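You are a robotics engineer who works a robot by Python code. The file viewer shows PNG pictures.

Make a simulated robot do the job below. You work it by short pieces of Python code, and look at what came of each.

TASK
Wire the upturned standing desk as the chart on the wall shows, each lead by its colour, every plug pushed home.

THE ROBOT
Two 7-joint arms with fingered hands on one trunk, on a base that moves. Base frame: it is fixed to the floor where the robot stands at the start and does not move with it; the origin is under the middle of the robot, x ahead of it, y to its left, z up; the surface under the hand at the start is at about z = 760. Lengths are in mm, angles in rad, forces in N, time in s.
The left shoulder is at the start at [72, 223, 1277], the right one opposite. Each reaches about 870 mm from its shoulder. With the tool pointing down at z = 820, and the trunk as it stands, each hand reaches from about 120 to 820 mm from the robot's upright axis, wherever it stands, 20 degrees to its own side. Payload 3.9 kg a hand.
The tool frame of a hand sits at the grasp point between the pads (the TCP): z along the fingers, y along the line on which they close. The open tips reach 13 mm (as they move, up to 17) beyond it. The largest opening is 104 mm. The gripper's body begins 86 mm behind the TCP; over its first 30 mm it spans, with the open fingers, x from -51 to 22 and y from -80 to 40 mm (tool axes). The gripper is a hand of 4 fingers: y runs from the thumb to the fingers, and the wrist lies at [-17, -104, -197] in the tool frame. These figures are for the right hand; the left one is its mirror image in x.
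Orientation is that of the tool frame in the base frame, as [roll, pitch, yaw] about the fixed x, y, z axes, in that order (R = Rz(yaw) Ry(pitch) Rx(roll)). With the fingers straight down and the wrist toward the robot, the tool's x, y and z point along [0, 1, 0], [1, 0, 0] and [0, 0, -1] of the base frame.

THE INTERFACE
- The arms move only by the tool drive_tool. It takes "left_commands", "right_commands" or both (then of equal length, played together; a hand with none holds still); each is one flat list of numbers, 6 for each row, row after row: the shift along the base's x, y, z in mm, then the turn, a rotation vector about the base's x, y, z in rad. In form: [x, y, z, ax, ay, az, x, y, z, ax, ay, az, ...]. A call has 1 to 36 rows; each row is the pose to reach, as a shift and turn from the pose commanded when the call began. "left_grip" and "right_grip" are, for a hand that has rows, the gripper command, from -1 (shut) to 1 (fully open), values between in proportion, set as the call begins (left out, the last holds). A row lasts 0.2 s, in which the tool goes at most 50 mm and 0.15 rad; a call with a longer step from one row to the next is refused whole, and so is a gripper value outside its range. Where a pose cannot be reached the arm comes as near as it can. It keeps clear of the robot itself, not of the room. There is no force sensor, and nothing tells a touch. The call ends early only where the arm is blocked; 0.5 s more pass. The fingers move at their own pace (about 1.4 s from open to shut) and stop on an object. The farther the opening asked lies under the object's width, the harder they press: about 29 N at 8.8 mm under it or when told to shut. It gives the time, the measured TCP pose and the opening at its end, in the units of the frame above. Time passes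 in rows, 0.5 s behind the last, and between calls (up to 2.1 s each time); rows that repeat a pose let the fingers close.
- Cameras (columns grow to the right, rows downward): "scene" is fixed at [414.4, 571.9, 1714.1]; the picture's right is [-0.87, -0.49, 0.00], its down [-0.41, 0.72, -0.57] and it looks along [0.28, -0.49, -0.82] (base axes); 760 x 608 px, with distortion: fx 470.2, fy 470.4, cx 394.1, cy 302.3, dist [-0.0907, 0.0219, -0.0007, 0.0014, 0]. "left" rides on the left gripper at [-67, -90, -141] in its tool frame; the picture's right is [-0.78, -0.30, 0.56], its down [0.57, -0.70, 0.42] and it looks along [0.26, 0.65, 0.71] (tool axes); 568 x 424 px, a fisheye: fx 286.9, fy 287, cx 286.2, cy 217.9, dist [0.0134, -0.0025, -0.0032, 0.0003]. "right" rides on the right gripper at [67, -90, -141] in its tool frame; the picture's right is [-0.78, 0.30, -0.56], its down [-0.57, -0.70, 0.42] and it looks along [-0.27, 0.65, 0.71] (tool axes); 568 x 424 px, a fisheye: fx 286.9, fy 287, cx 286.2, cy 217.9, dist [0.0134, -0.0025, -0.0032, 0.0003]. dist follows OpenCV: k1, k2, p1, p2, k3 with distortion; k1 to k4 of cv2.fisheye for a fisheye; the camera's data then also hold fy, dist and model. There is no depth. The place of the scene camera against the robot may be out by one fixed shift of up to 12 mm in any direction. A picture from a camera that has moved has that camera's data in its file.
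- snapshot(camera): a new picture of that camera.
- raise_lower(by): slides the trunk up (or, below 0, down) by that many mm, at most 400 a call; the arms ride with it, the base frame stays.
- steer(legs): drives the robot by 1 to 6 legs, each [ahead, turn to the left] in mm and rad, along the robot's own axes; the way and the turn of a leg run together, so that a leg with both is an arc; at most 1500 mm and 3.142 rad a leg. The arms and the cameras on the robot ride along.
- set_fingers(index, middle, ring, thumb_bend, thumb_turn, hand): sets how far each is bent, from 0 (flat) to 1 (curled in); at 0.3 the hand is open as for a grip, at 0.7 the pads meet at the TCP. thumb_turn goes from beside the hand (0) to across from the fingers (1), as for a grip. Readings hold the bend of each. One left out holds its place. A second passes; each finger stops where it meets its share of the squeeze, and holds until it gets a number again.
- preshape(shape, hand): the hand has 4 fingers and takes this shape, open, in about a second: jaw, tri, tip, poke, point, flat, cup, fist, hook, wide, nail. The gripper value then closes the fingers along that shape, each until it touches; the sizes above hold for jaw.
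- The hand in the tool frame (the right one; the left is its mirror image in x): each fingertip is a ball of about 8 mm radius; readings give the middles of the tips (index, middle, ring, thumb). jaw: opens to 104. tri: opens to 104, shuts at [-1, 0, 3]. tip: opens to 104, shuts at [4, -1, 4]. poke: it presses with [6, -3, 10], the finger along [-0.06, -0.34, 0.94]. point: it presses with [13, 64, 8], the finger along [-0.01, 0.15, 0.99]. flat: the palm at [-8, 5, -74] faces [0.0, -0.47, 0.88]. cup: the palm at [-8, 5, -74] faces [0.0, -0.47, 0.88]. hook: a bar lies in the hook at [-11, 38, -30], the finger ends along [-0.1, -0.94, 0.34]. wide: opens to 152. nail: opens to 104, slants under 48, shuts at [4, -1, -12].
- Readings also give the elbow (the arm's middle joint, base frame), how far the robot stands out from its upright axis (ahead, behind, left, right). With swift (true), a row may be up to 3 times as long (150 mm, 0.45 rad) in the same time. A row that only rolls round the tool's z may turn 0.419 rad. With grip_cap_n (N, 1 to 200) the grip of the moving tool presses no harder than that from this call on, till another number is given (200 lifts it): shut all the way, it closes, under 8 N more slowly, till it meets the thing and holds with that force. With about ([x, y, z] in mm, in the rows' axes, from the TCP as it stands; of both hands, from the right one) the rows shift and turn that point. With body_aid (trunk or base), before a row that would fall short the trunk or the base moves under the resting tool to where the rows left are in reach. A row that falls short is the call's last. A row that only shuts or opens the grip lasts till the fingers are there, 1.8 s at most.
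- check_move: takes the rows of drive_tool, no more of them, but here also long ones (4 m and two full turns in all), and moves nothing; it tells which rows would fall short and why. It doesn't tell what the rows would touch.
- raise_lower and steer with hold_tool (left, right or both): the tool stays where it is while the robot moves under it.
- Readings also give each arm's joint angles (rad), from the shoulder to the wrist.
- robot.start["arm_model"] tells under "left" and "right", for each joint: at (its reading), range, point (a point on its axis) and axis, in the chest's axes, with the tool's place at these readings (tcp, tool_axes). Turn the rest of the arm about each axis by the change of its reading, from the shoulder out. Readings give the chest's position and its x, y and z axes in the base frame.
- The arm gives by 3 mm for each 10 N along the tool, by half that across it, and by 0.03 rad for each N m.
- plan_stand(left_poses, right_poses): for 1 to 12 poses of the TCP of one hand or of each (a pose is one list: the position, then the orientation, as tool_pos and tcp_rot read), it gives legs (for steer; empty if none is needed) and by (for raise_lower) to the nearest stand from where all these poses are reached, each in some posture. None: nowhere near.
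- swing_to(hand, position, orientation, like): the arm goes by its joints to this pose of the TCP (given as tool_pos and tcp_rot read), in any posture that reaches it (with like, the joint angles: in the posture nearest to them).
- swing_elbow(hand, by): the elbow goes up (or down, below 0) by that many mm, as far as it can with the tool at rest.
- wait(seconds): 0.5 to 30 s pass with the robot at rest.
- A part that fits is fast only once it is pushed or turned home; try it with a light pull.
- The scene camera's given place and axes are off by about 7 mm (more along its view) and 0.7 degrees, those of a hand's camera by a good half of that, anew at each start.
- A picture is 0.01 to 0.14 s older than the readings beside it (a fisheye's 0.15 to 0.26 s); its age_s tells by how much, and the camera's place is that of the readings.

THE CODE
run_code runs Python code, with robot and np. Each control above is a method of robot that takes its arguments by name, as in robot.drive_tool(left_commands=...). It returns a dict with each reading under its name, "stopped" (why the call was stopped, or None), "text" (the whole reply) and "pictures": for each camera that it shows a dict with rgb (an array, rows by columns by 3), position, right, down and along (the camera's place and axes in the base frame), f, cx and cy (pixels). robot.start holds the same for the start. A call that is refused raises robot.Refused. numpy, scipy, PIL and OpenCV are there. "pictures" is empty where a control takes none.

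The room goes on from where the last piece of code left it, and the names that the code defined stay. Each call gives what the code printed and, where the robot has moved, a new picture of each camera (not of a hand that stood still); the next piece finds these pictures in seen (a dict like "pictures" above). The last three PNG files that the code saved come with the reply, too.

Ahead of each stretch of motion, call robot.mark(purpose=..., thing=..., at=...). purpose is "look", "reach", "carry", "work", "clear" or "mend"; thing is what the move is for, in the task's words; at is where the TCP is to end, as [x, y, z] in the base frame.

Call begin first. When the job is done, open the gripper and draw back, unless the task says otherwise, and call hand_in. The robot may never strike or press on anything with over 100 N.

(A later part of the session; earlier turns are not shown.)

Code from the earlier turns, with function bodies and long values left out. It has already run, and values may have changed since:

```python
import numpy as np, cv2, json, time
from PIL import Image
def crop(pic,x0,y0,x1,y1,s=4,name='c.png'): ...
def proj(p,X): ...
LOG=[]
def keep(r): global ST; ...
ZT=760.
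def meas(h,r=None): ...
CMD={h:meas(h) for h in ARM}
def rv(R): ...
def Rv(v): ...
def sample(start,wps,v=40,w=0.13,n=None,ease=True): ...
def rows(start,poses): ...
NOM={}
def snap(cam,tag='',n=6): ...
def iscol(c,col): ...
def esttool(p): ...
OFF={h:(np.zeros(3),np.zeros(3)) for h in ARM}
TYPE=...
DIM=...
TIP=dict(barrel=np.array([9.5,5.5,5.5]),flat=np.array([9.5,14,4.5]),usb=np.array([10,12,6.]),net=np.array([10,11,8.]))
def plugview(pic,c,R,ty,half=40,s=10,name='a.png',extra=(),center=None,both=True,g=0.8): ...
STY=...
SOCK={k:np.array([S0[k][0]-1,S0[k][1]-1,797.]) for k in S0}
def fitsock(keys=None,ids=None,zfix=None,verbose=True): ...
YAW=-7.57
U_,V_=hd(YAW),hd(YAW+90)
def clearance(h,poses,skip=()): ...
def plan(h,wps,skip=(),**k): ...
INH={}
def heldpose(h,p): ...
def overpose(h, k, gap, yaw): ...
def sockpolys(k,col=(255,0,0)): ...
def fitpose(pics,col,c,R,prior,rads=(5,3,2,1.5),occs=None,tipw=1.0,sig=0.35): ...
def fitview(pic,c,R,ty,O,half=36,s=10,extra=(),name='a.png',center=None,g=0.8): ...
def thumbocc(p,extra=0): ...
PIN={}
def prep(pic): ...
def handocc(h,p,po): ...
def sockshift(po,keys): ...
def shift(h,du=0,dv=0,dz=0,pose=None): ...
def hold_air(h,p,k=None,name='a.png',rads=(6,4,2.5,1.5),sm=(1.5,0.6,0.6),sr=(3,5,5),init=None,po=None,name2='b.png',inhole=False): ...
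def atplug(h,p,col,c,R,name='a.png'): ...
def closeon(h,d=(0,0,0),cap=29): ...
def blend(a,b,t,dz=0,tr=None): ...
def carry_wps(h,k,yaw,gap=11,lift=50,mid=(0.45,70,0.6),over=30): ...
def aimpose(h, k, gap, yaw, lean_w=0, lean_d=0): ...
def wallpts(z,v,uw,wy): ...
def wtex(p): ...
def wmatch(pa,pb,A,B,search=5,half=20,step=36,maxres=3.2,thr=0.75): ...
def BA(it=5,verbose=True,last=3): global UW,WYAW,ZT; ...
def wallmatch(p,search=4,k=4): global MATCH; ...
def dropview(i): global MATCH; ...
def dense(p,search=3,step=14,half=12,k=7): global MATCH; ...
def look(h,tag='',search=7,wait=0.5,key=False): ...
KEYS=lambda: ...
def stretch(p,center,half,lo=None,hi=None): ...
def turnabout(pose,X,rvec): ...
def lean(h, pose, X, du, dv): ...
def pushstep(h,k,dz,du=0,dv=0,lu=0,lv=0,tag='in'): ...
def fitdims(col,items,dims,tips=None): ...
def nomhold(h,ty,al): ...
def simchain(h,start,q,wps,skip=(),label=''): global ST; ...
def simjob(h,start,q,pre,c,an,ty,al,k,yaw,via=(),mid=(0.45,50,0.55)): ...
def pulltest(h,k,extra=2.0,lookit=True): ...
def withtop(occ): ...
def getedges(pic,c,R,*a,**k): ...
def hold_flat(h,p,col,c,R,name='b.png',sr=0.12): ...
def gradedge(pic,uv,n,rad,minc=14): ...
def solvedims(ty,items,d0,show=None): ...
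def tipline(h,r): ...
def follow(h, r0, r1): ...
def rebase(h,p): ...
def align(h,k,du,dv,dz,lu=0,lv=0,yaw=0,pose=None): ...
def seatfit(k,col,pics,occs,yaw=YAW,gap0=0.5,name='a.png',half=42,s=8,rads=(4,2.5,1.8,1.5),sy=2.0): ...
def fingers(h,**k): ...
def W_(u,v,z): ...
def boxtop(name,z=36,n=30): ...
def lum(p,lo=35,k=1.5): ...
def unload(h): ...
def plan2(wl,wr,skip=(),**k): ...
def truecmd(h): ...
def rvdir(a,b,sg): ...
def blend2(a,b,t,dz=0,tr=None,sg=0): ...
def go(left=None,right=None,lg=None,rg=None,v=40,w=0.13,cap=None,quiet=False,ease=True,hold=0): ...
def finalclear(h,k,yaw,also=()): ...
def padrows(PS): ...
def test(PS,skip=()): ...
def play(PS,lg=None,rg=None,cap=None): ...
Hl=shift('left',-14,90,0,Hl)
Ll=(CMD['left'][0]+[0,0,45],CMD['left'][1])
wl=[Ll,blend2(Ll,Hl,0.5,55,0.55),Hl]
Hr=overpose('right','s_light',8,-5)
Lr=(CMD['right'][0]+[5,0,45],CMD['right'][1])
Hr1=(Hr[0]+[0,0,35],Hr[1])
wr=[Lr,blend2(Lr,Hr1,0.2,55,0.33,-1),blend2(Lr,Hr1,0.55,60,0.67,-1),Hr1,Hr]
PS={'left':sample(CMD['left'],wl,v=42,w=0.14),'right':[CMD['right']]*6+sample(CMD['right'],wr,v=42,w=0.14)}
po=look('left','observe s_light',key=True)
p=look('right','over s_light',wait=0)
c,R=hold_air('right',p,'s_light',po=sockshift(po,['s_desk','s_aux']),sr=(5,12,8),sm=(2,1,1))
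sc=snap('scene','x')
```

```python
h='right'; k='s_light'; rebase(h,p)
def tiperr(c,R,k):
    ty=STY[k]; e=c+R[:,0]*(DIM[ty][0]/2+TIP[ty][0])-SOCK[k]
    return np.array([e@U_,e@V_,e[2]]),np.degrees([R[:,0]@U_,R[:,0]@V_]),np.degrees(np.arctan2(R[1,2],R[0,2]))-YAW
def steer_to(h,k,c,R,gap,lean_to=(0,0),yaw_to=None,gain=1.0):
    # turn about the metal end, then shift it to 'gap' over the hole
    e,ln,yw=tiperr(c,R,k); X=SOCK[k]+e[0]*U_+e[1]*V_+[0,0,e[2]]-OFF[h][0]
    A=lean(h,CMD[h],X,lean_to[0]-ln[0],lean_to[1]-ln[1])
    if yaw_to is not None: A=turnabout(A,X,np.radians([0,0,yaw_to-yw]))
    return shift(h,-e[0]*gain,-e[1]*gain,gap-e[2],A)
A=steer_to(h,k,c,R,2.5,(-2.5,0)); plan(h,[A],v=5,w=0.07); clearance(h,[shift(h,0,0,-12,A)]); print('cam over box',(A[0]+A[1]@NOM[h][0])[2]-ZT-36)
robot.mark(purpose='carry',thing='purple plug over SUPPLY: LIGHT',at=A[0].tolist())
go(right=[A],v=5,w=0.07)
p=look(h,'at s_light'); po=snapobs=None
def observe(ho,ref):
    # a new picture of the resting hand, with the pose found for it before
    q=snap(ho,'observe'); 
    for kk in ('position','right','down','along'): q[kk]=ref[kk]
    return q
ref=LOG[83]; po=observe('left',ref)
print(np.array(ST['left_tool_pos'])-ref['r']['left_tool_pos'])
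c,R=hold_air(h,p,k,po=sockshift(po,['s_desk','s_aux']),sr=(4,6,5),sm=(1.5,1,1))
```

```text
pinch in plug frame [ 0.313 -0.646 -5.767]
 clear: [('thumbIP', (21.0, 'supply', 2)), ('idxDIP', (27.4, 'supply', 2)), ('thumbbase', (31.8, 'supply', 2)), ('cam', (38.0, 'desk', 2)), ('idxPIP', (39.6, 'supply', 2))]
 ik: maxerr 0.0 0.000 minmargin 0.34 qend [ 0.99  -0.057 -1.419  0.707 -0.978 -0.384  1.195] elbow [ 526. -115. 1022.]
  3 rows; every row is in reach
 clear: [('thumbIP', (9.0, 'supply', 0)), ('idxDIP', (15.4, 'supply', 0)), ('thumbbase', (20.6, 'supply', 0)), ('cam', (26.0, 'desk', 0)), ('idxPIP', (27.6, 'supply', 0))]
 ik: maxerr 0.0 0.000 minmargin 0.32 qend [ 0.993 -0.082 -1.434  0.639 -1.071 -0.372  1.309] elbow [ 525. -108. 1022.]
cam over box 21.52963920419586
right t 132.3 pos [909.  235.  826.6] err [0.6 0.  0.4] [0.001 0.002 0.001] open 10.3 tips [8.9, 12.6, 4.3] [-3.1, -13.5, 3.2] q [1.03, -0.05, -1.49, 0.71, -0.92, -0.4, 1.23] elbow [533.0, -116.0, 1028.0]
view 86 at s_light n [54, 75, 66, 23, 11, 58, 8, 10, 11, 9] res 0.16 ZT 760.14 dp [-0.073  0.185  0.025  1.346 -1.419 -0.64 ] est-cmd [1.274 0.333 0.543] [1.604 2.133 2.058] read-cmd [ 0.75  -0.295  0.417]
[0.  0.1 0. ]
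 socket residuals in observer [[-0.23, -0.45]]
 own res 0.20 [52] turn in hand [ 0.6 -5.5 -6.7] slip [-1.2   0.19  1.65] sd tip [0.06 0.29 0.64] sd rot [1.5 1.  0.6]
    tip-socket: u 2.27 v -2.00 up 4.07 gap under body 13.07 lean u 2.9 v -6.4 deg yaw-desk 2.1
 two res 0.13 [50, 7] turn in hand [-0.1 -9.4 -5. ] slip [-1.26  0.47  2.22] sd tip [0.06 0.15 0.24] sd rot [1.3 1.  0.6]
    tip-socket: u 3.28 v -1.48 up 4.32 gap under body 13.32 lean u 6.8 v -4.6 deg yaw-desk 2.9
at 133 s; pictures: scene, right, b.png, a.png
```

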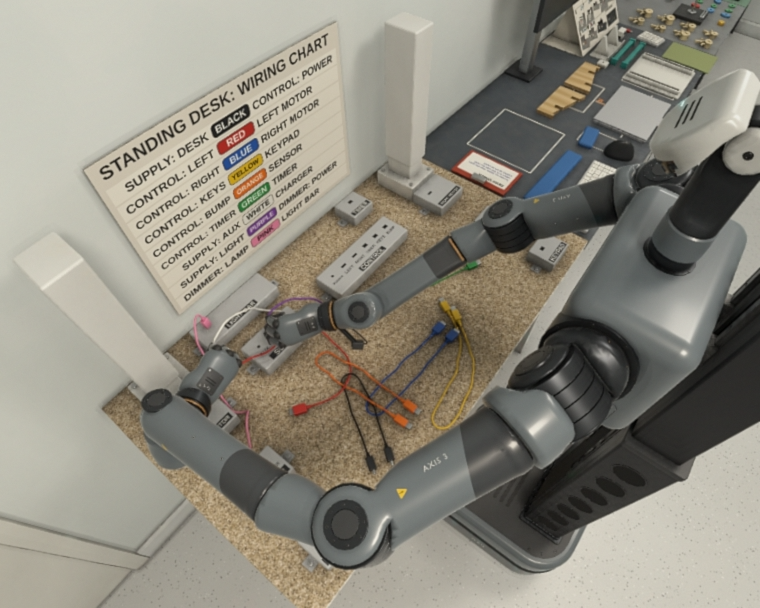

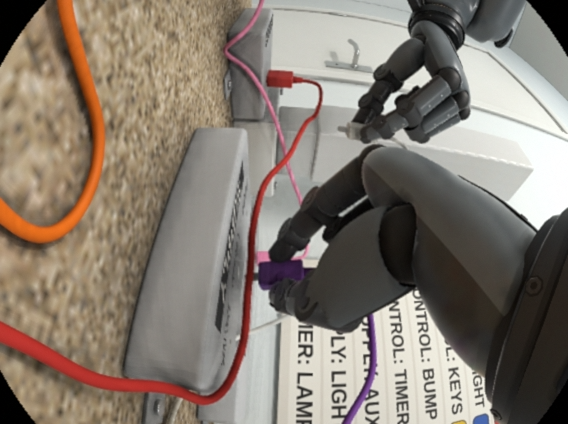

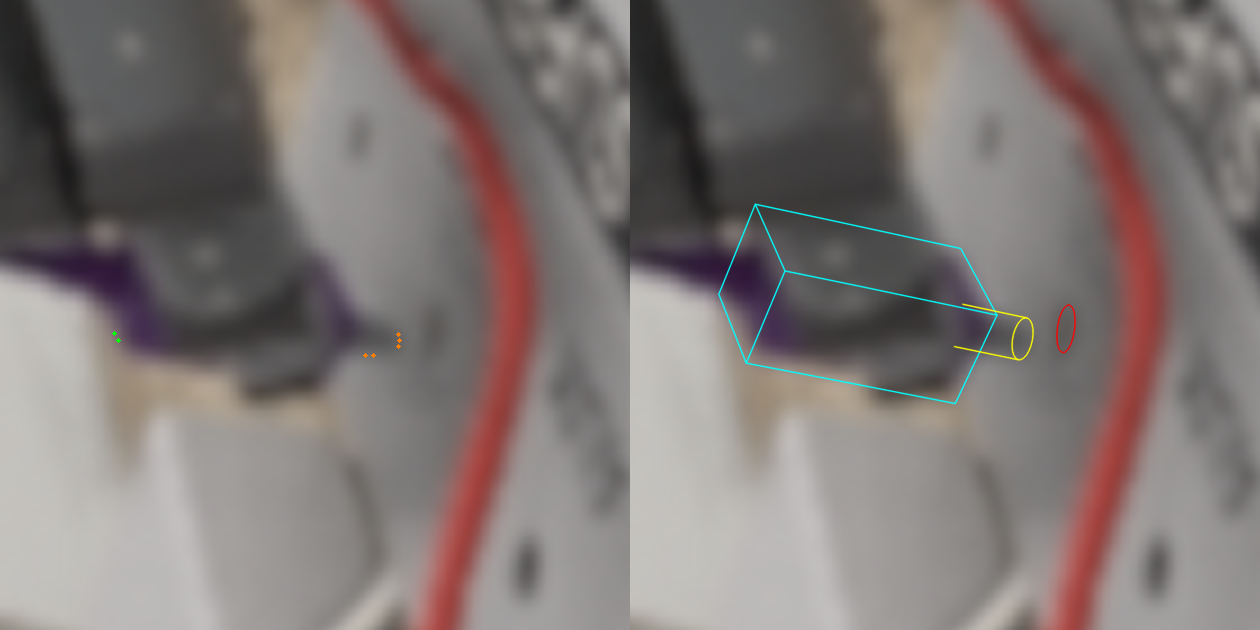

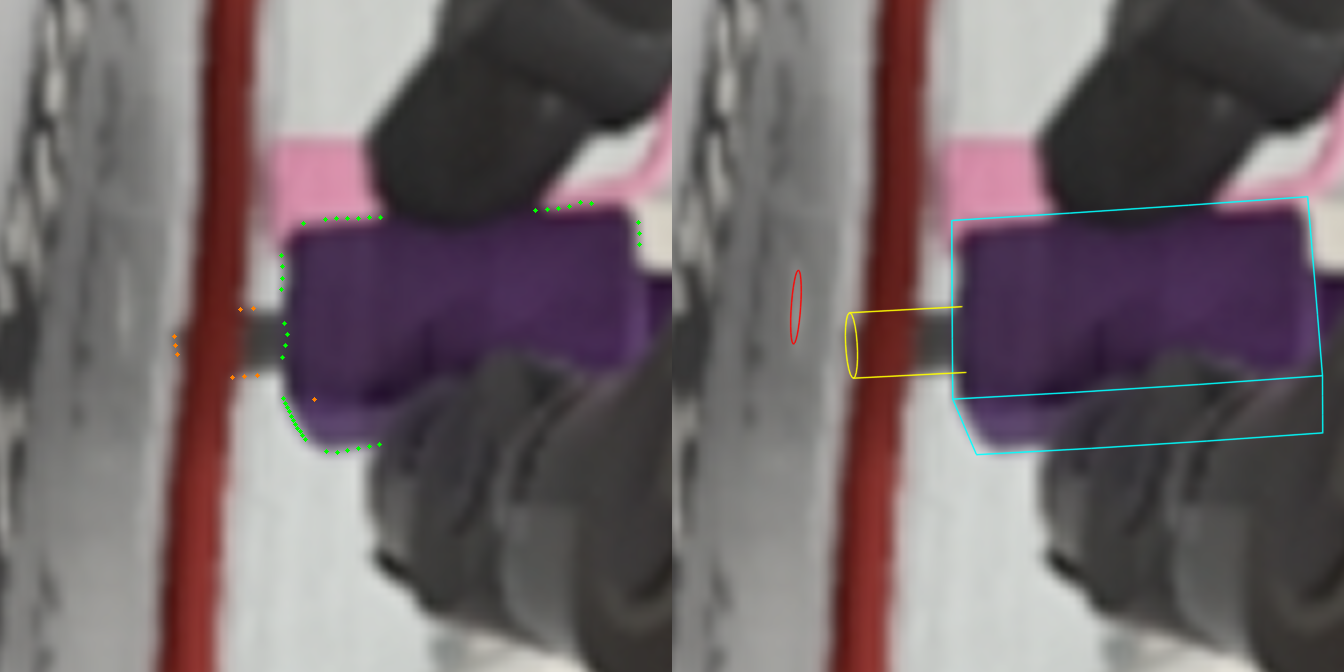

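```python
MASKCOL=['red']
def cordocc(p,cols,rad=2):
    m=np.zeros(p['rgb'].shape[:2],bool)
    for col in cols: m|=iscol(p['rgb'].astype(np.float32),col)
    m=cv2.dilate(m.astype(np.uint8),cv2.getStructuringElement(cv2.MORPH_ELLIPSE,(2*rad+1,2*rad+1)))>0
    def occ(X):
        u,v=np.round(proj(p,X)).astype(int); return 0<=u<m.shape[1] and 0<=v<m.shape[0] and m[v,u]
    return occ
def hold_air(h,p,k=None,name='a.png',rads=(6,4,2.5,1.5),sm=(1.5,0.6,0.6),sr=(3,5,5),init=None,po=None,name2='b.png',inhole=False):
    col=PIN[h]['col']; ty=TYPE[col]; t,Rt=esttool(p); T=t+np.array(p['r'][h+'_fingertips'])@Rt.T; mid=(T[0]+T[3])/2
    Rp=Rt@PIN[h]['R']; c,R=heldpose(h,p) if init is None else init
    mc=[x for x in MASKCOL if x!=col]
    def both(a,b): return lambda X: a(X) or b(X)
    o1=both(thumbocc(p),cordocc(p,mc))
    def prior(c,R):
        e=np.r_[((mid-c)@R-PIN[h]['mid'])/np.array(sm),rv(Rp.T@R)/np.radians(sr)]
        if inhole: q=c+R[:,0]*(SOCK[k][2]-c[2])/R[2,0]; e=np.r_[e,(q-SOCK[k])[:2]/0.4]
        return e
    def rep(tag):
        tip=c+R[:,0]*(DIM[ty][0]/2+TIP[ty][0])
        print(' %s res %.2f'%(tag,inf['res']),inf['n'],'turn in hand',np.degrees(rv(Rp.T@R)).round(1),'slip',((mid-c)@R-PIN[h]['mid']).round(2),'sd tip',inf['sdtip'].round(2),'sd rot',inf['sdrot'].round(1))
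        if k:
            e=tip-SOCK[k]; print('    tip-socket: u %.2f v %.2f up %.2f'%(e@U_,e@V_,e[2]),'gap under body %.2f'%(e[2]+TIP[ty][0]),'lean u %.1f v %.1f deg'%tuple(np.degrees([R[:,0]@U_,R[:,0]@V_])),'yaw-desk %.1f'%(np.degrees(np.arctan2(R[1,2],R[0,2]))-YAW))
    (c,R),inf=fitpose([p],col,c,R,prior,rads=rads,occs=[o1]); rep('own')
    ex=sockpolys(k) if k else []; ims=[]
    if po is not None:
        (c,R),inf=fitpose([p,po],col,c,R,prior,rads=(2.2,1.8,1.5),occs=[o1,both(handocc(h,p,po),cordocc(po,mc))]); rep('two')
        hf=int(np.clip(9000/np.linalg.norm(c-po['position']),20,45))
        ims.append(cv2.resize(fitview(po,c,R,ty,inf['O'][1][1],hf,330//hf,extra=ex,name=None,center=c+R[:,0]*12),(1008,504),interpolation=cv2.INTER_AREA))
    INH[h]=(Rt.T@(c-t),Rt.T@R)
    ims.insert(0,fitview(p,c,R,ty,inf['O'][0][1],42,6,extra=ex,name=None,center=c+R[:,0]*10))
    if name: Image.fromarray(np.vstack(ims)).save(name)
    return c,R
p=look(h,'at s_light',wait=0); po=observe('left',ref); print(p['r']['time'])
rebase(h,LOG[86])
c,R=hold_air(h,p,k,po=sockshift(po,['s_desk','s_aux']),sr=(4,6,5),sm=(1.5,1,1))
```

```text
view 88 at s_light n [53, 75, 65, 23, 11, 57, 8, 10, 11, 9] res 0.16 ZT 760.14 dp [-0.084  0.172  0.066  1.128 -1.209 -0.665] est-cmd [1.265 0.317 0.537] [1.386 2.344 2.033] read-cmd [ 0.75  -0.295  0.417]
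132.8
pinch in plug frame [-0.952 -0.177 -3.552]
 socket residuals in observer [[-0.21, -0.44]]
 own res 0.11 [49] turn in hand [ 1.  -1.5  0.9] slip [0.   0.09 0.29] sd tip [0.08 0.45 0.96] sd rot [1.7 1.3 0.7]
    tip-socket: u 3.59 v -1.24 up 4.43 gap under body 13.43 lean u 8.2 v -3.6 deg yaw-desk 2.0
 two res 0.10 [49, 6] turn in hand [ 0.4 -1.3  0.8] slip [0.03 0.17 0.41] sd tip [0.06 0.16 0.26] sd rot [1.3 0.7 0.4]
    tip-socket: u 3.36 v -1.34 up 4.42 gap under body 13.42 lean u 8.0 v -3.7 deg yaw-desk 2.6
at 133 s; pictures: a.png
```

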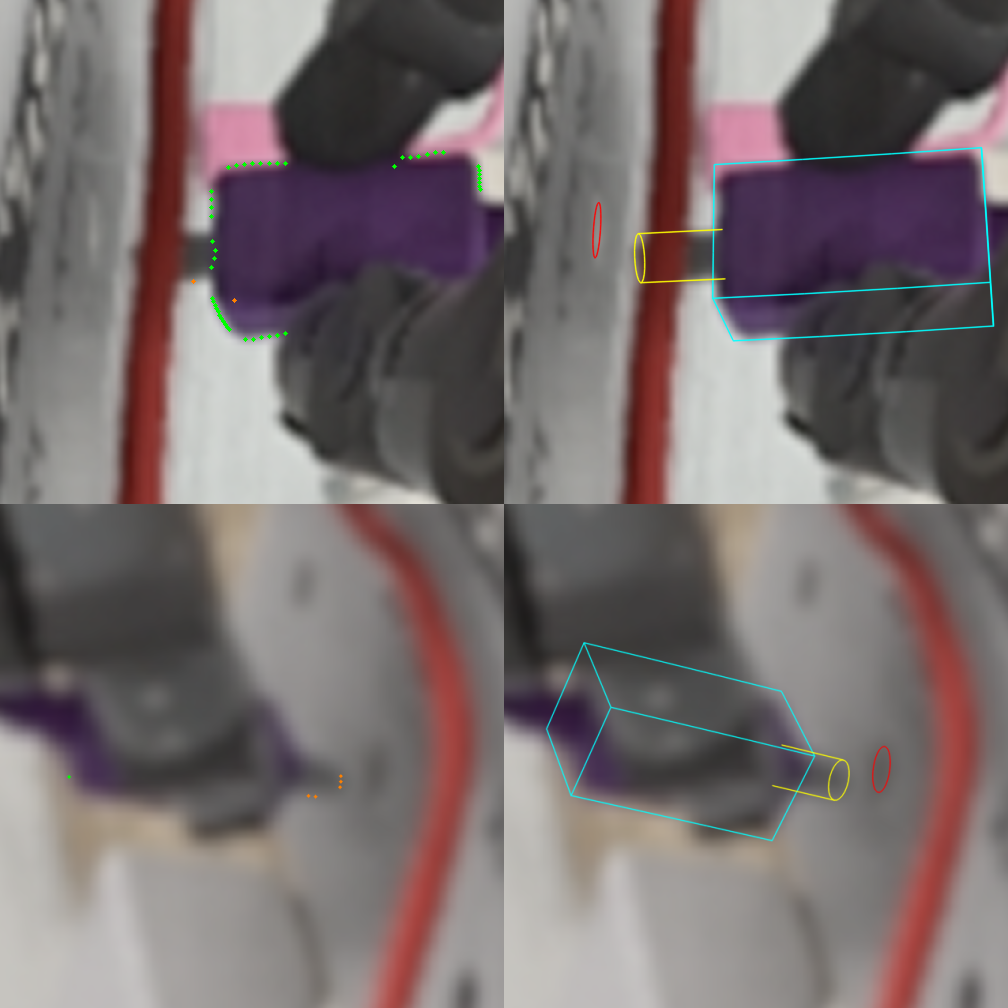

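```python
rebase(h,p)
A=steer_to(h,k,c,R,2.0,(1.5,-0.5))
go(right=[A],v=3,w=0.05)
p=look(h,'at s_light'); po=observe('left',ref)
c,R=hold_air(h,p,k,po=sockshift(po,['s_desk','s_aux']),sr=(3,5,4),sm=(1.5,0.8,0.8))
```

```text
pinch in plug frame [-0.921 -0.005 -3.137]
right t 133.8 pos [909.1 236.1 823.2] err [ 1.   1.2 -1.3] [0.002 0.003 0.   ] open 9.5 tips [8.9, 12.6, 4.3] [-5.2, -11.7, 2.6] q [1.07, -0.02, -1.52, 0.74, -0.8, -0.36, 1.28] elbow [538.0, -122.0, 1036.0]
view 90 at s_light n [61, 85, 79, 33, 23, 64, 8, 5, 8, 8] res 0.15 ZT 760.12 dp [-0.238 -0.675  0.538 -0.294 -0.893 -0.612] est-cmd [1.051 0.878 0.023] [-0.031  0.404  1.279] read-cmd [ 0.923  1.395 -1.225]
 socket residuals in observer [[-0.18, -0.26]]
 own res 0.09 [46] turn in hand [ 0.4 -0.2 -3.1] slip [ 0.47 -0.05 -0.4 ] sd tip [0.1  0.35 0.72] sd rot [1.4 1.4 0.8]
    tip-socket: u 0.28 v -0.73 up 2.04 gap under body 11.04 lean u 2.0 v -3.7 deg yaw-desk 1.9
 two res 0.09 [46, 8] turn in hand [ 0.3 -0.1 -3.2] slip [ 0.43 -0.26 -0.89] sd tip [0.09 0.15 0.25] sd rot [1.3 1.  0.6]
    tip-socket: u 0.72 v -0.55 up 1.99 gap under body 10.99 lean u 1.8 v -3.8 deg yaw-desk 1.9
at 134 s; pictures: scene, right, a.png
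```

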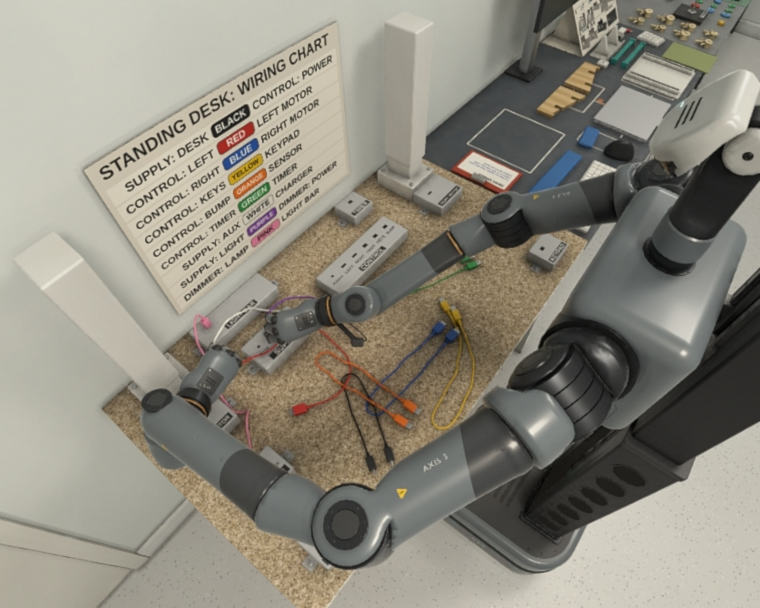

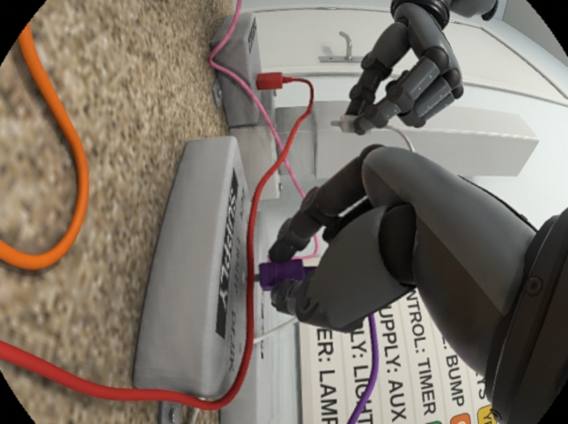

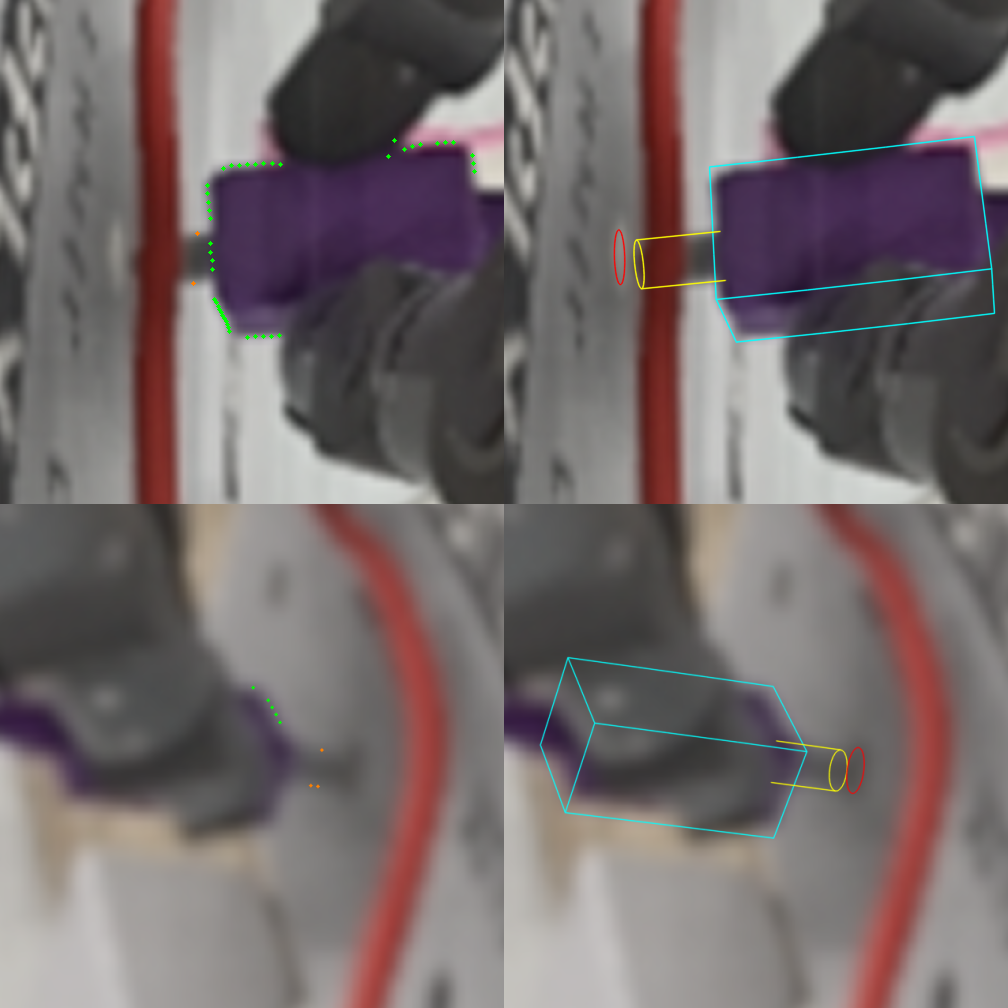

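```python
rebase(h,p)
A=align(h,k,-0.55,0.65,-0.7,lu=-1,lv=2.5); B=shift(h,0,0.15,-5.3,A)
robot.mark(purpose='work',thing='push purple plug into SUPPLY: LIGHT',at=B[0].tolist())
go(right=[A,B],v=1.8,w=0.04,ease=False)
p=look(h,'in s_light'); po=observe('left',ref)
c,R=hold_air(h,p,k,po=sockshift(po,['s_desk','s_aux']),sr=(3,5,6),sm=(1.5,0.8,0.8))
```

```text
pinch in plug frame [-0.495 -0.266 -4.029]
right t 135.6 pos [908.7 236.8 818.8] err [0.7 2.3 0.2] [0.002 0.003 0.001] open 9.1 tips [8.9, 12.6, 4.3] [-5.7, -10.8, 1.9] q [1.05, -0.03, -1.48, 0.7, -0.96, -0.32, 1.44] elbow [536.0, -122.0, 1030.0]
view 92 in s_light n [63, 87, 84, 39, 28, 66, 7, 8, 4, 7] res 0.15 ZT 760.10 dp [ 0.24   0.278  0.269 -0.048 -1.368  0.046] est-cmd [0.219 2.786 0.12 ] [2.429 1.847 3.775] read-cmd [ 0.035  2.224 -0.262]
 socket residuals in observer [[-0.89, -0.77]]
 own res 0.05 [13] turn in hand [-3.4 -2.8 -5.3] slip [ 0.25 -0.69 -0.02] sd tip [0.32 0.69 1.74] sd rot [1.9 3.7 1.6]
    tip-socket: u 0.46 v 0.69 up -1.15 gap under body 7.85 lean u 3.9 v -6.3 deg yaw-desk 5.6
 two res 0.06 [12, 2] turn in hand [-3.9 -4.5 -4.8] slip [ 0.01 -0.63  0.15] sd tip [0.14 0.38 0.87] sd rot [1.9 1.6 0.9]
    tip-socket: u 0.99 v 0.90 up -1.23 gap under body 7.77 lean u 5.6 v -5.6 deg yaw-desk 6.2
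at 136 s; pictures: scene, right, a.png
```

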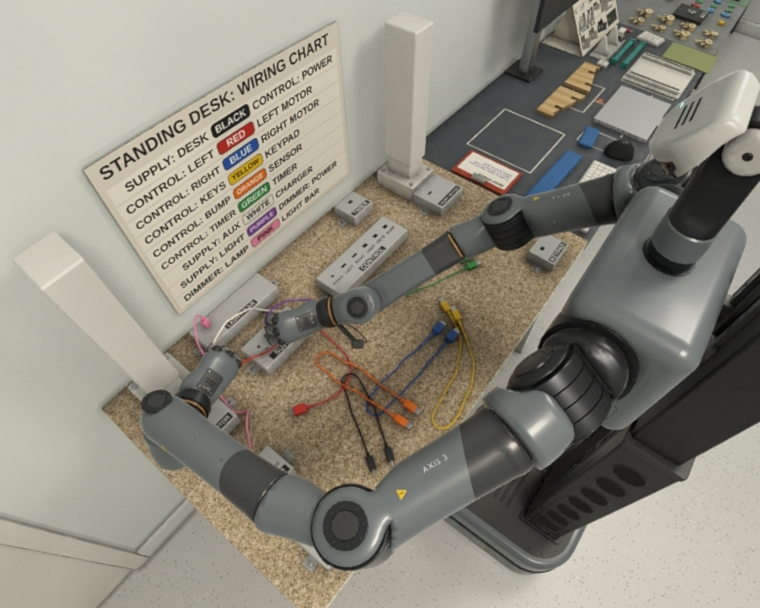

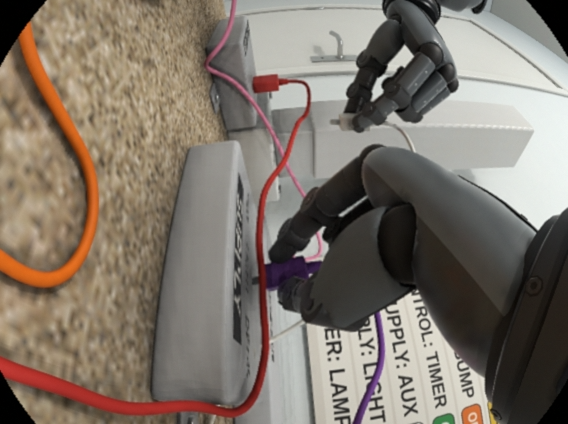

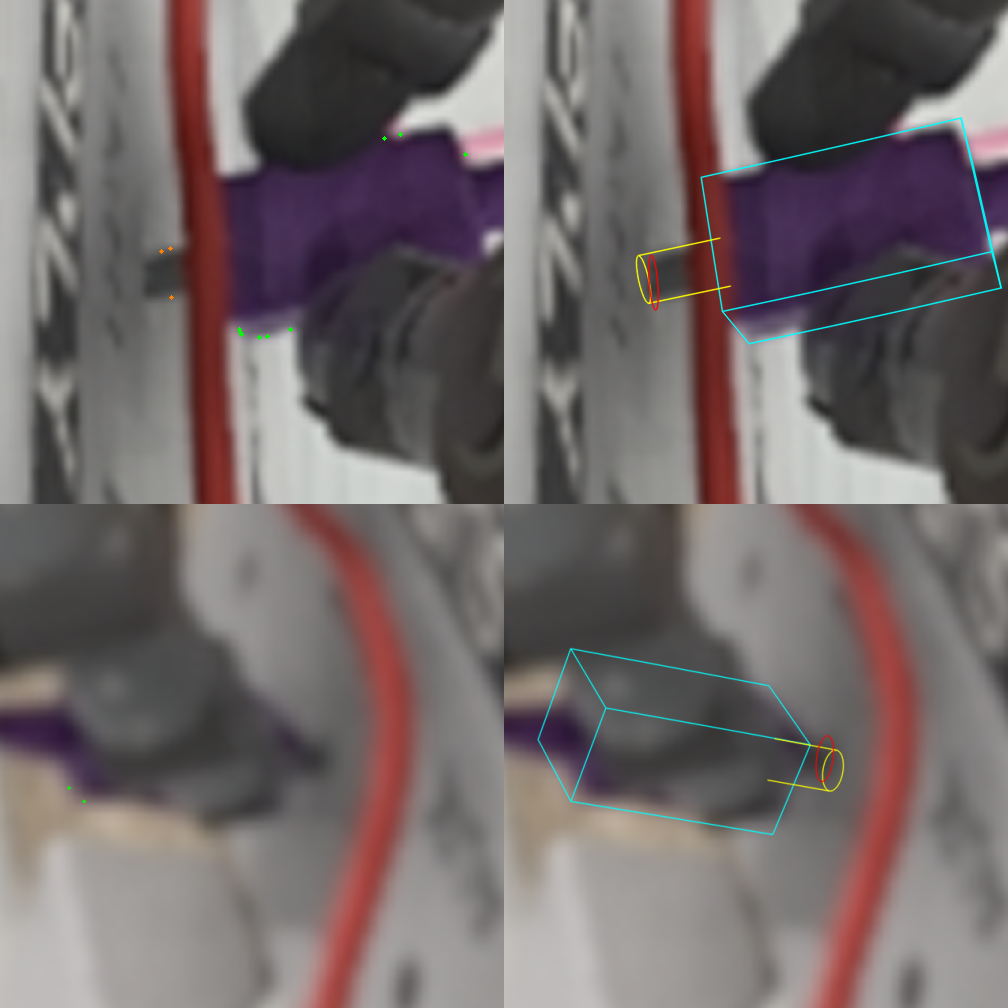

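```python
po=look('left','observe s_light',wait=0); ref=po
t,Rt=esttool(p); print('tips',(t+np.array(p['r']['right_fingertips'])@Rt.T)[[0,3]]-SOCK[k])
R1=Rv(np.radians(-4*U_))@R; c1=SOCK[k]-R1[:,0]*(DIM['barrel'][0]/2+7.0)
c,R=hold_air(h,p,k,po=sockshift(po,['s_desk','s_aux']),sr=(4,12,12),sm=(2.5,1.2,1.2),init=(c1,R1),rads=(5,4,3,2.5,1.5),name=None)
T=t+np.array(p['r']['right_fingertips'])@Rt.T; print(((T[[0,3]]-c)@R).round(1))
a=plugview(p,c,R,'barrel',42,8,name=None,extra=sockpolys(k),g=0.6); b=plugview(po,c,R,'barrel',28,12,name=None,extra=sockpolys(k),g=0.6)
Image.fromarray(np.vstack([a,b])).save('a.png')
```

```text
view 94 observe s_light n [86, 50, 24, 20, 45, 45, 4] res 0.16 ZT 760.14 dp [ 1.08   0.384 -1.027  0.914  1.529 -0.936] est-cmd [0.259 1.319 0.721] [-2.601  2.557 -2.453] read-cmd [-0.434  0.804  0.53 ]
tips [[ -5.574  15.127  18.182]
 [ -3.9   -10.063  25.049]]
 socket residuals in observer [[-0.21, -0.28]]
 own res 0.05 [12] turn in hand [-4.  -4.4 -4.8] slip [-0.   -0.71 -0.11] sd tip [0.16 0.44 1.04] sd rot [2.3 2.4 1.2]
    tip-socket: u 1.18 v 1.00 up -1.22 gap under body 7.78 lean u 5.4 v -5.7 deg yaw-desk 6.3
 two res 0.07 [14, 2] turn in hand [-4.7 -4.5 -4.8] slip [-0.01 -0.59  0.11] sd tip [0.39 0.92 2.53] sd rot [2.2 4.4 1.8]
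    tip-socket: u 1.03 v 0.91 up -1.23 gap under body 7.77 lean u 5.6 v -5.6 deg yaw-desk 7.0
[[  1.4  12.   -5.2]
 [ -2.4 -13.7  -2.7]]
at 136 s; pictures: a.png
```

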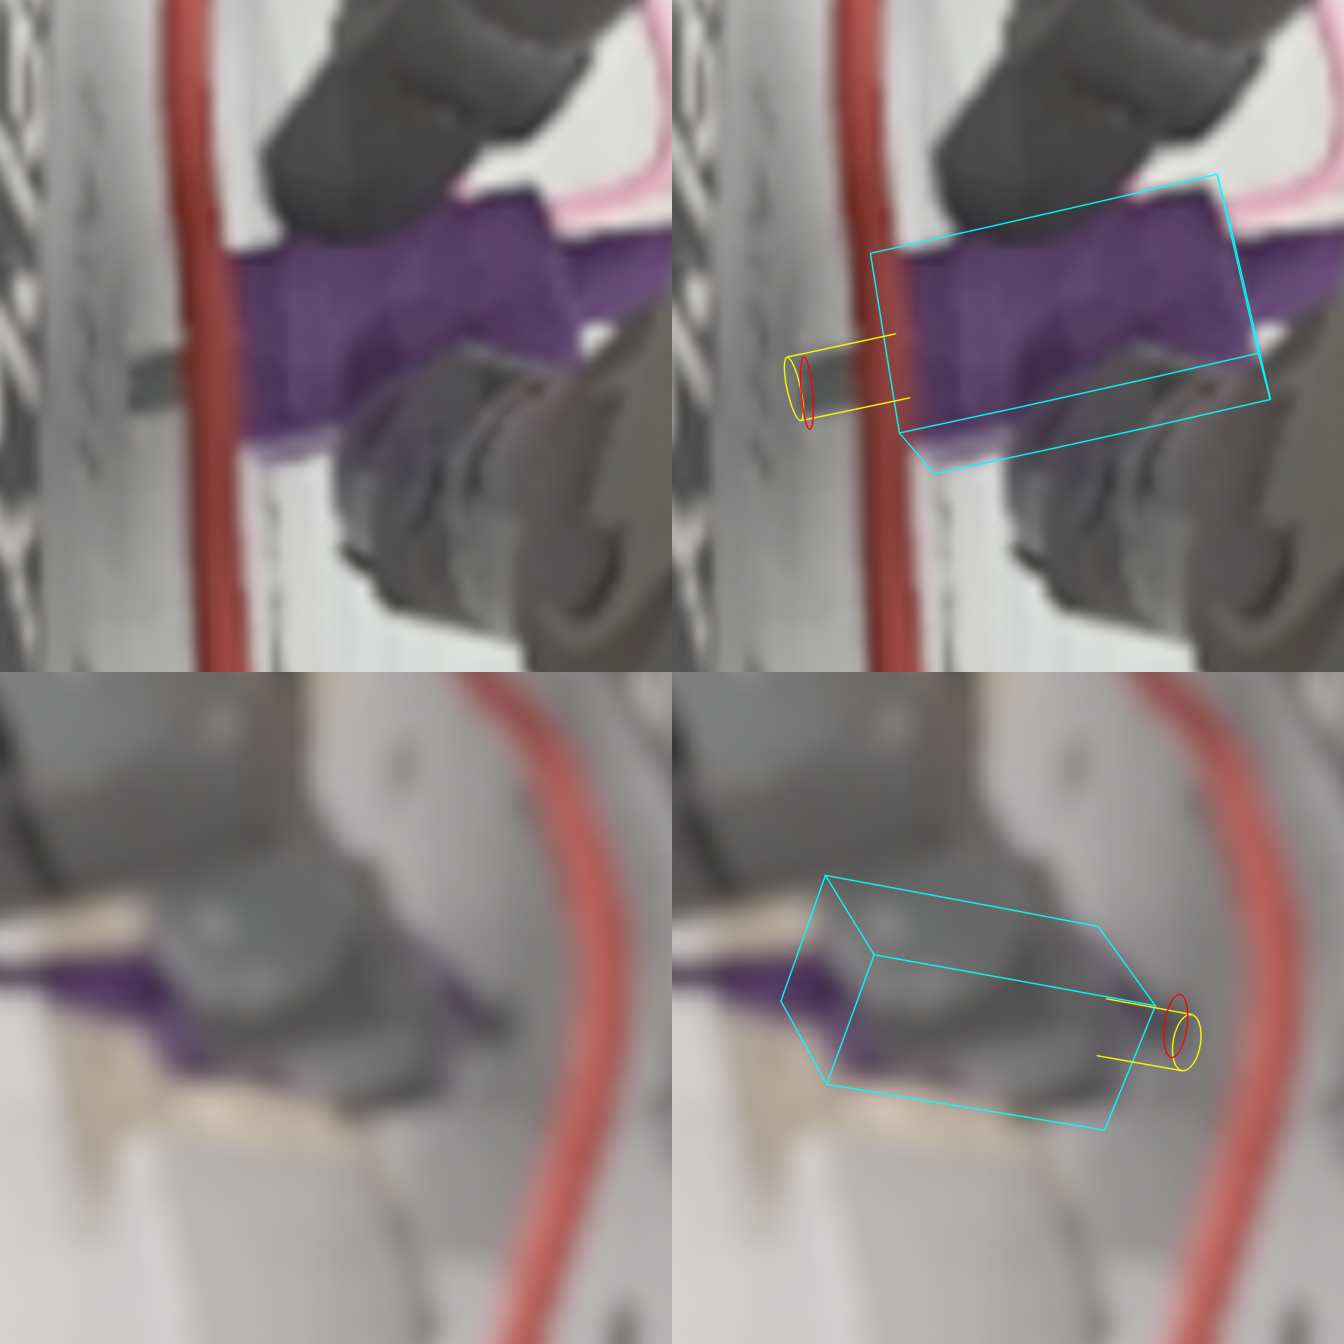

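```python
A=align(h,k,0,-0.6,-1.0,lu=-4,lv=6); B=align(h,k,0,-0.5,-6.0,lv=2,pose=A)
clearance(h,[A,B,shift(h,0,0,-3,B)])
go(right=[A,B],v=2.0,w=0.04,ease=False)
p=look(h,'in s_light')
MASKCOL=[]
c,R=hold_air(h,p,k,sr=(8,8,8),sm=(2.5,1.2,1.2),inhole=True,name=None)
t,Rt=esttool(p); T=t+np.array(p['r']['right_fingertips'])@Rt.T; print(((T[[0,3]]-c)@R).round(1))
plugview(p,c,R,'barrel',42,7,name='a.png',extra=sockpolys(k),g=0.6);
```

```text
clear: [('thumbIP', (0.2, 'supply', 2)), ('thumbbase', (14.8, 'supply', 2)), ('idxDIP', (18.6, 'supply', 2)), ('cam', (35.7, 'desk', 2)), ('idxPIP', (36.6, 'supply', 2))]
 ik: maxerr 0.0 0.000 minmargin 0.40 qend [ 1.039 -0.006 -1.436  0.645 -1.401 -0.28   1.982] elbow [ 537. -127. 1032.]
right t 137.7 pos [908.3 233.8 816.1] err [-0.7  3.7  4.3] [ 0.004 -0.005  0.004] open 7.8 tips [7.9, 11.9, 4.9] [-7.4, -8.9, 0.5] q [1.06, -0.0, -1.47, 0.66, -1.34, -0.29, 1.97] elbow [540.0, -130.0, 1034.0]
view 95 in s_light n [69, 86, 90, 48, 37, 68, 5, 7, 7, 6] res 0.15 ZT 760.12 dp [ 0.016 -0.364  0.462 -0.835 -0.866  1.184] est-cmd [-0.292  3.205  4.456] [ 1.705 -5.948  5.933] read-cmd [-0.78   3.841  4.269]
 own res 0.12 [18] turn in hand [-7.4 -2.1 -7. ] slip [ 0.67 -0.46  0.05] sd tip [0.23 0.19 0.49] sd rot [2.5 3.2 1.2]
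    tip-socket: u -0.02 v 0.08 up -3.65 gap under body 5.35 lean u -0.1 v 0.0 deg yaw-desk 9.6
[[  1.4  12.3  -3.5]
 [ -1.  -13.8  -4.5]]
at 138 s; pictures: scene, right, a.png
```

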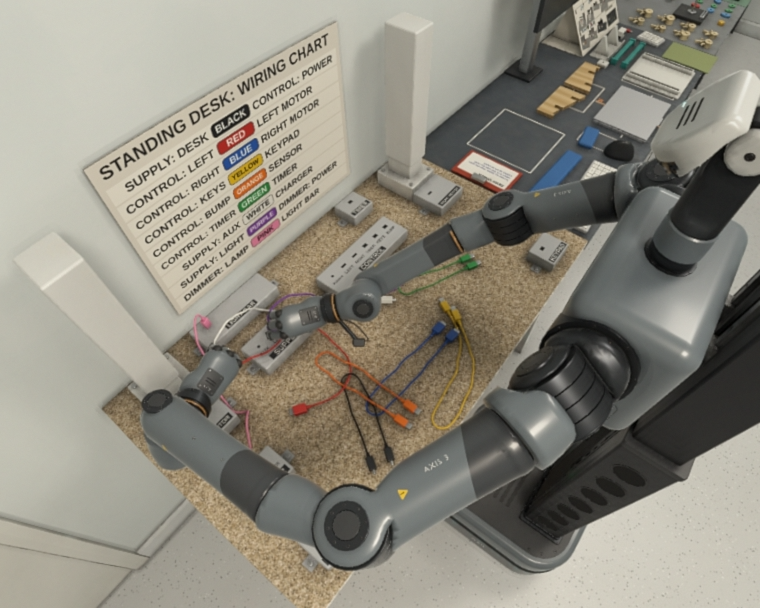

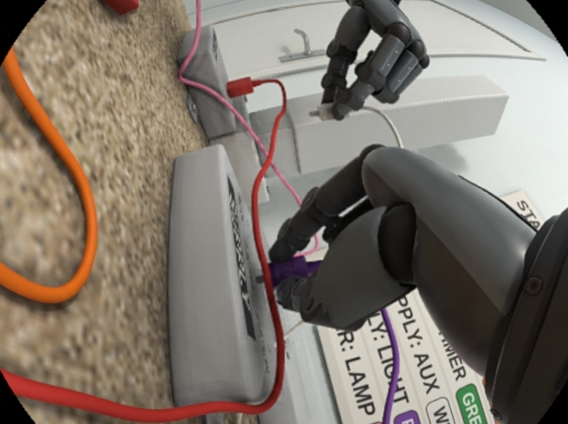

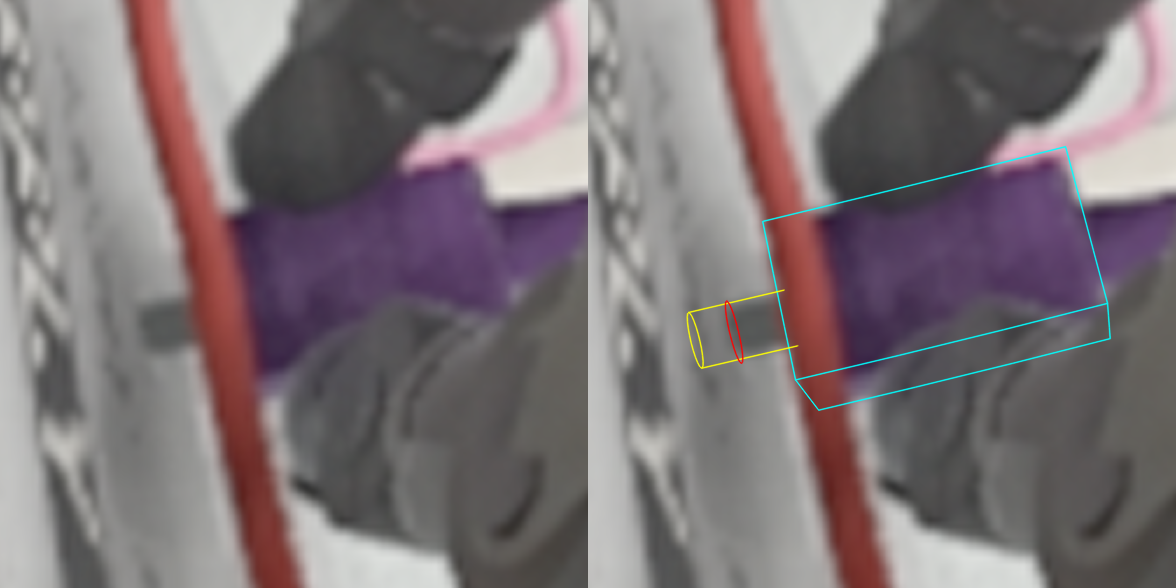

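```python
rebase(h,p)
B=align(h,k,0,0.9,-7.0,lv=2.0)
go(right=[B],v=2.0,w=0.04,ease=False)
p=look(h,'in s_light')
c,R=hold_air(h,p,k,sr=(8,6,6),sm=(2.5,1.2,1.2),inhole=True,name=None)
t,Rt=esttool(p); T=t+np.array(p['r']['right_fingertips'])@Rt.T; print(((T[[0,3]]-c)@R).round(1))
plugview(p,c,R,'barrel',42,7,name='a.png',extra=sockpolys(k),g=0.6);
```

```text
pinch in plug frame [ 0.171 -0.721 -3.979]
right t 139.3 pos [907.1 234.5 810. ] err [-1.9  4.2  5.3] [ 0.01  -0.004  0.003] open 6.6 tips [7.9, 11.9, 4.9] [-9.4, -5.9, -0.4] q [1.08, -0.01, -1.52, 0.62, -1.44, -0.33, 2.15] elbow [541.0, -120.0, 1041.0]
view 96 in s_light n [87, 66, 88, 51, 33, 69, 5, 7, 7, 5] res 0.16 ZT 760.11 dp [ 0.157 -0.131  0.364  0.822 -1.258 -0.772] est-cmd [-1.503  3.868  5.664] [ 7.82  -4.75   6.311] read-cmd [-2.006  4.243  5.096]
 own res 0.08 [8] turn in hand [-2.4 -1.5 -7.7] slip [0.64 0.2  0.03] sd tip [0.24 0.5  0.65] sd rot [4.1 3.6 1.7]
    tip-socket: u 0.25 v -0.41 up -7.04 gap under body 1.96 lean u 2.7 v -4.9 deg yaw-desk 12.1
[[  2.   12.1  -3.6]
 [ -0.3 -13.2  -4.3]]
at 140 s; pictures: scene, right, a.png
```

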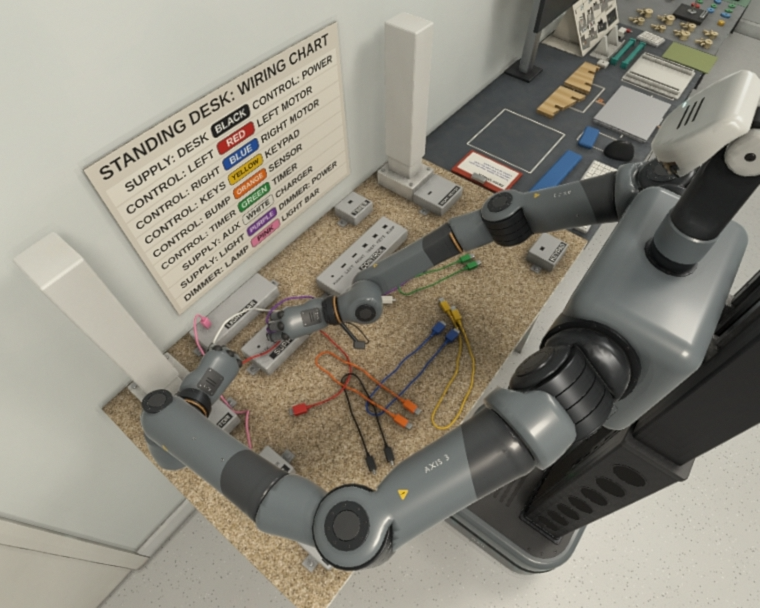

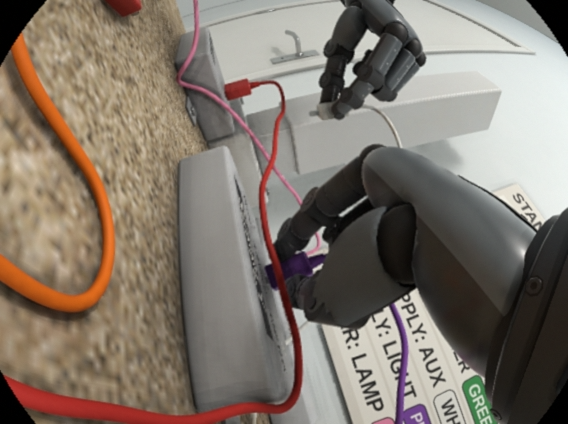

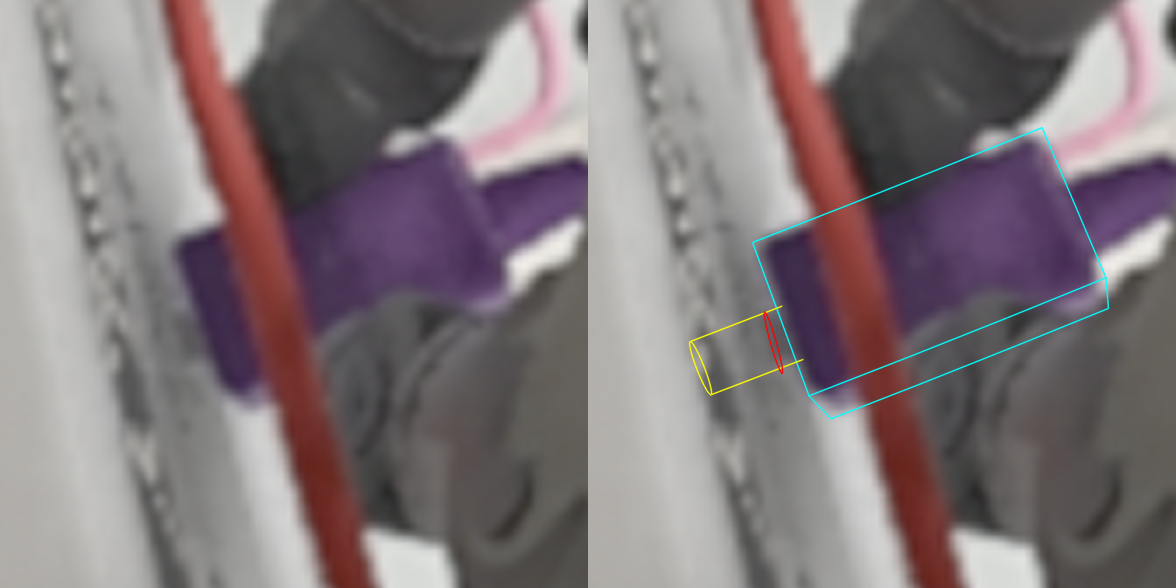

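```python
rebase(h,p)
B=align(h,k,0,0.3,-4.5,lu=-1.5,lv=2.5); clearance(h,[shift(h,0,3,6,B)])
go(right=[B],v=2.0,w=0.04,ease=False)
p=look(h,'in s_light')
c,R=hold_air(h,p,k,sr=(8,6,6),sm=(2.5,1.2,1.2),inhole=True,name=None)
t,Rt=esttool(p); T=t+np.array(p['r']['right_fingertips'])@Rt.T; print(((T[[0,3]]-c)@R).round(1))
plugview(p,c,R,'barrel',42,7,name='a.png',extra=sockpolys(k),g=0.6);
```

```text
pinch in plug frame [ 0.813 -0.522 -3.95 ]
 clear: [('thumbIP', (-4.5, 'supply', 0)), ('thumbbase', (9.6, 'supply', 0)), ('idxDIP', (18.3, 'supply', 0)), ('cam', (31.0, 'desk', 0)), ('palm', (35.7, 'supply', 0))]
 ik: maxerr 0.0 0.000 minmargin 0.38 qend [ 1.096 -0.025 -1.542  0.576 -1.512 -0.332  2.3  ] elbow [ 541. -118. 1043.]
right t 140.6 pos [908.3 233.8 808.1] err [-1.   3.9  7.8] [ 0.005 -0.011  0.004] open 6.3 tips [7.9, 11.9, 4.9] [-9.7, -5.4, 0.1] q [1.1, -0.02, -1.55, 0.59, -1.5, -0.35, 2.3] elbow [545.0, -120.0, 1042.0]
view 97 in s_light n [86, 66, 85, 48, 32, 70, 9, 6, 10, 6] res 0.18 ZT 760.12 dp [-0.418  0.022  0.064  0.209  0.066 -0.157] est-cmd [-1.578  3.607  7.481] [  5.44  -12.787   5.197] read-cmd [-0.934  3.911  7.74 ]
 own res 0.17 [6] turn in hand [-0.5 -0.2 -3.9] slip [ 0.59 -0.22  0.2 ] sd tip [0.25 0.53 0.76] sd rot [4.3 3.9 1.7]
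    tip-socket: u 0.40 v -0.90 up -8.36 gap under body 0.64 lean u 2.7 v -6.2 deg yaw-desk 12.6
[[  1.1  12.   -3.8]
 [  1.7 -13.5  -3.7]]
at 141 s; pictures: scene, a.png
```

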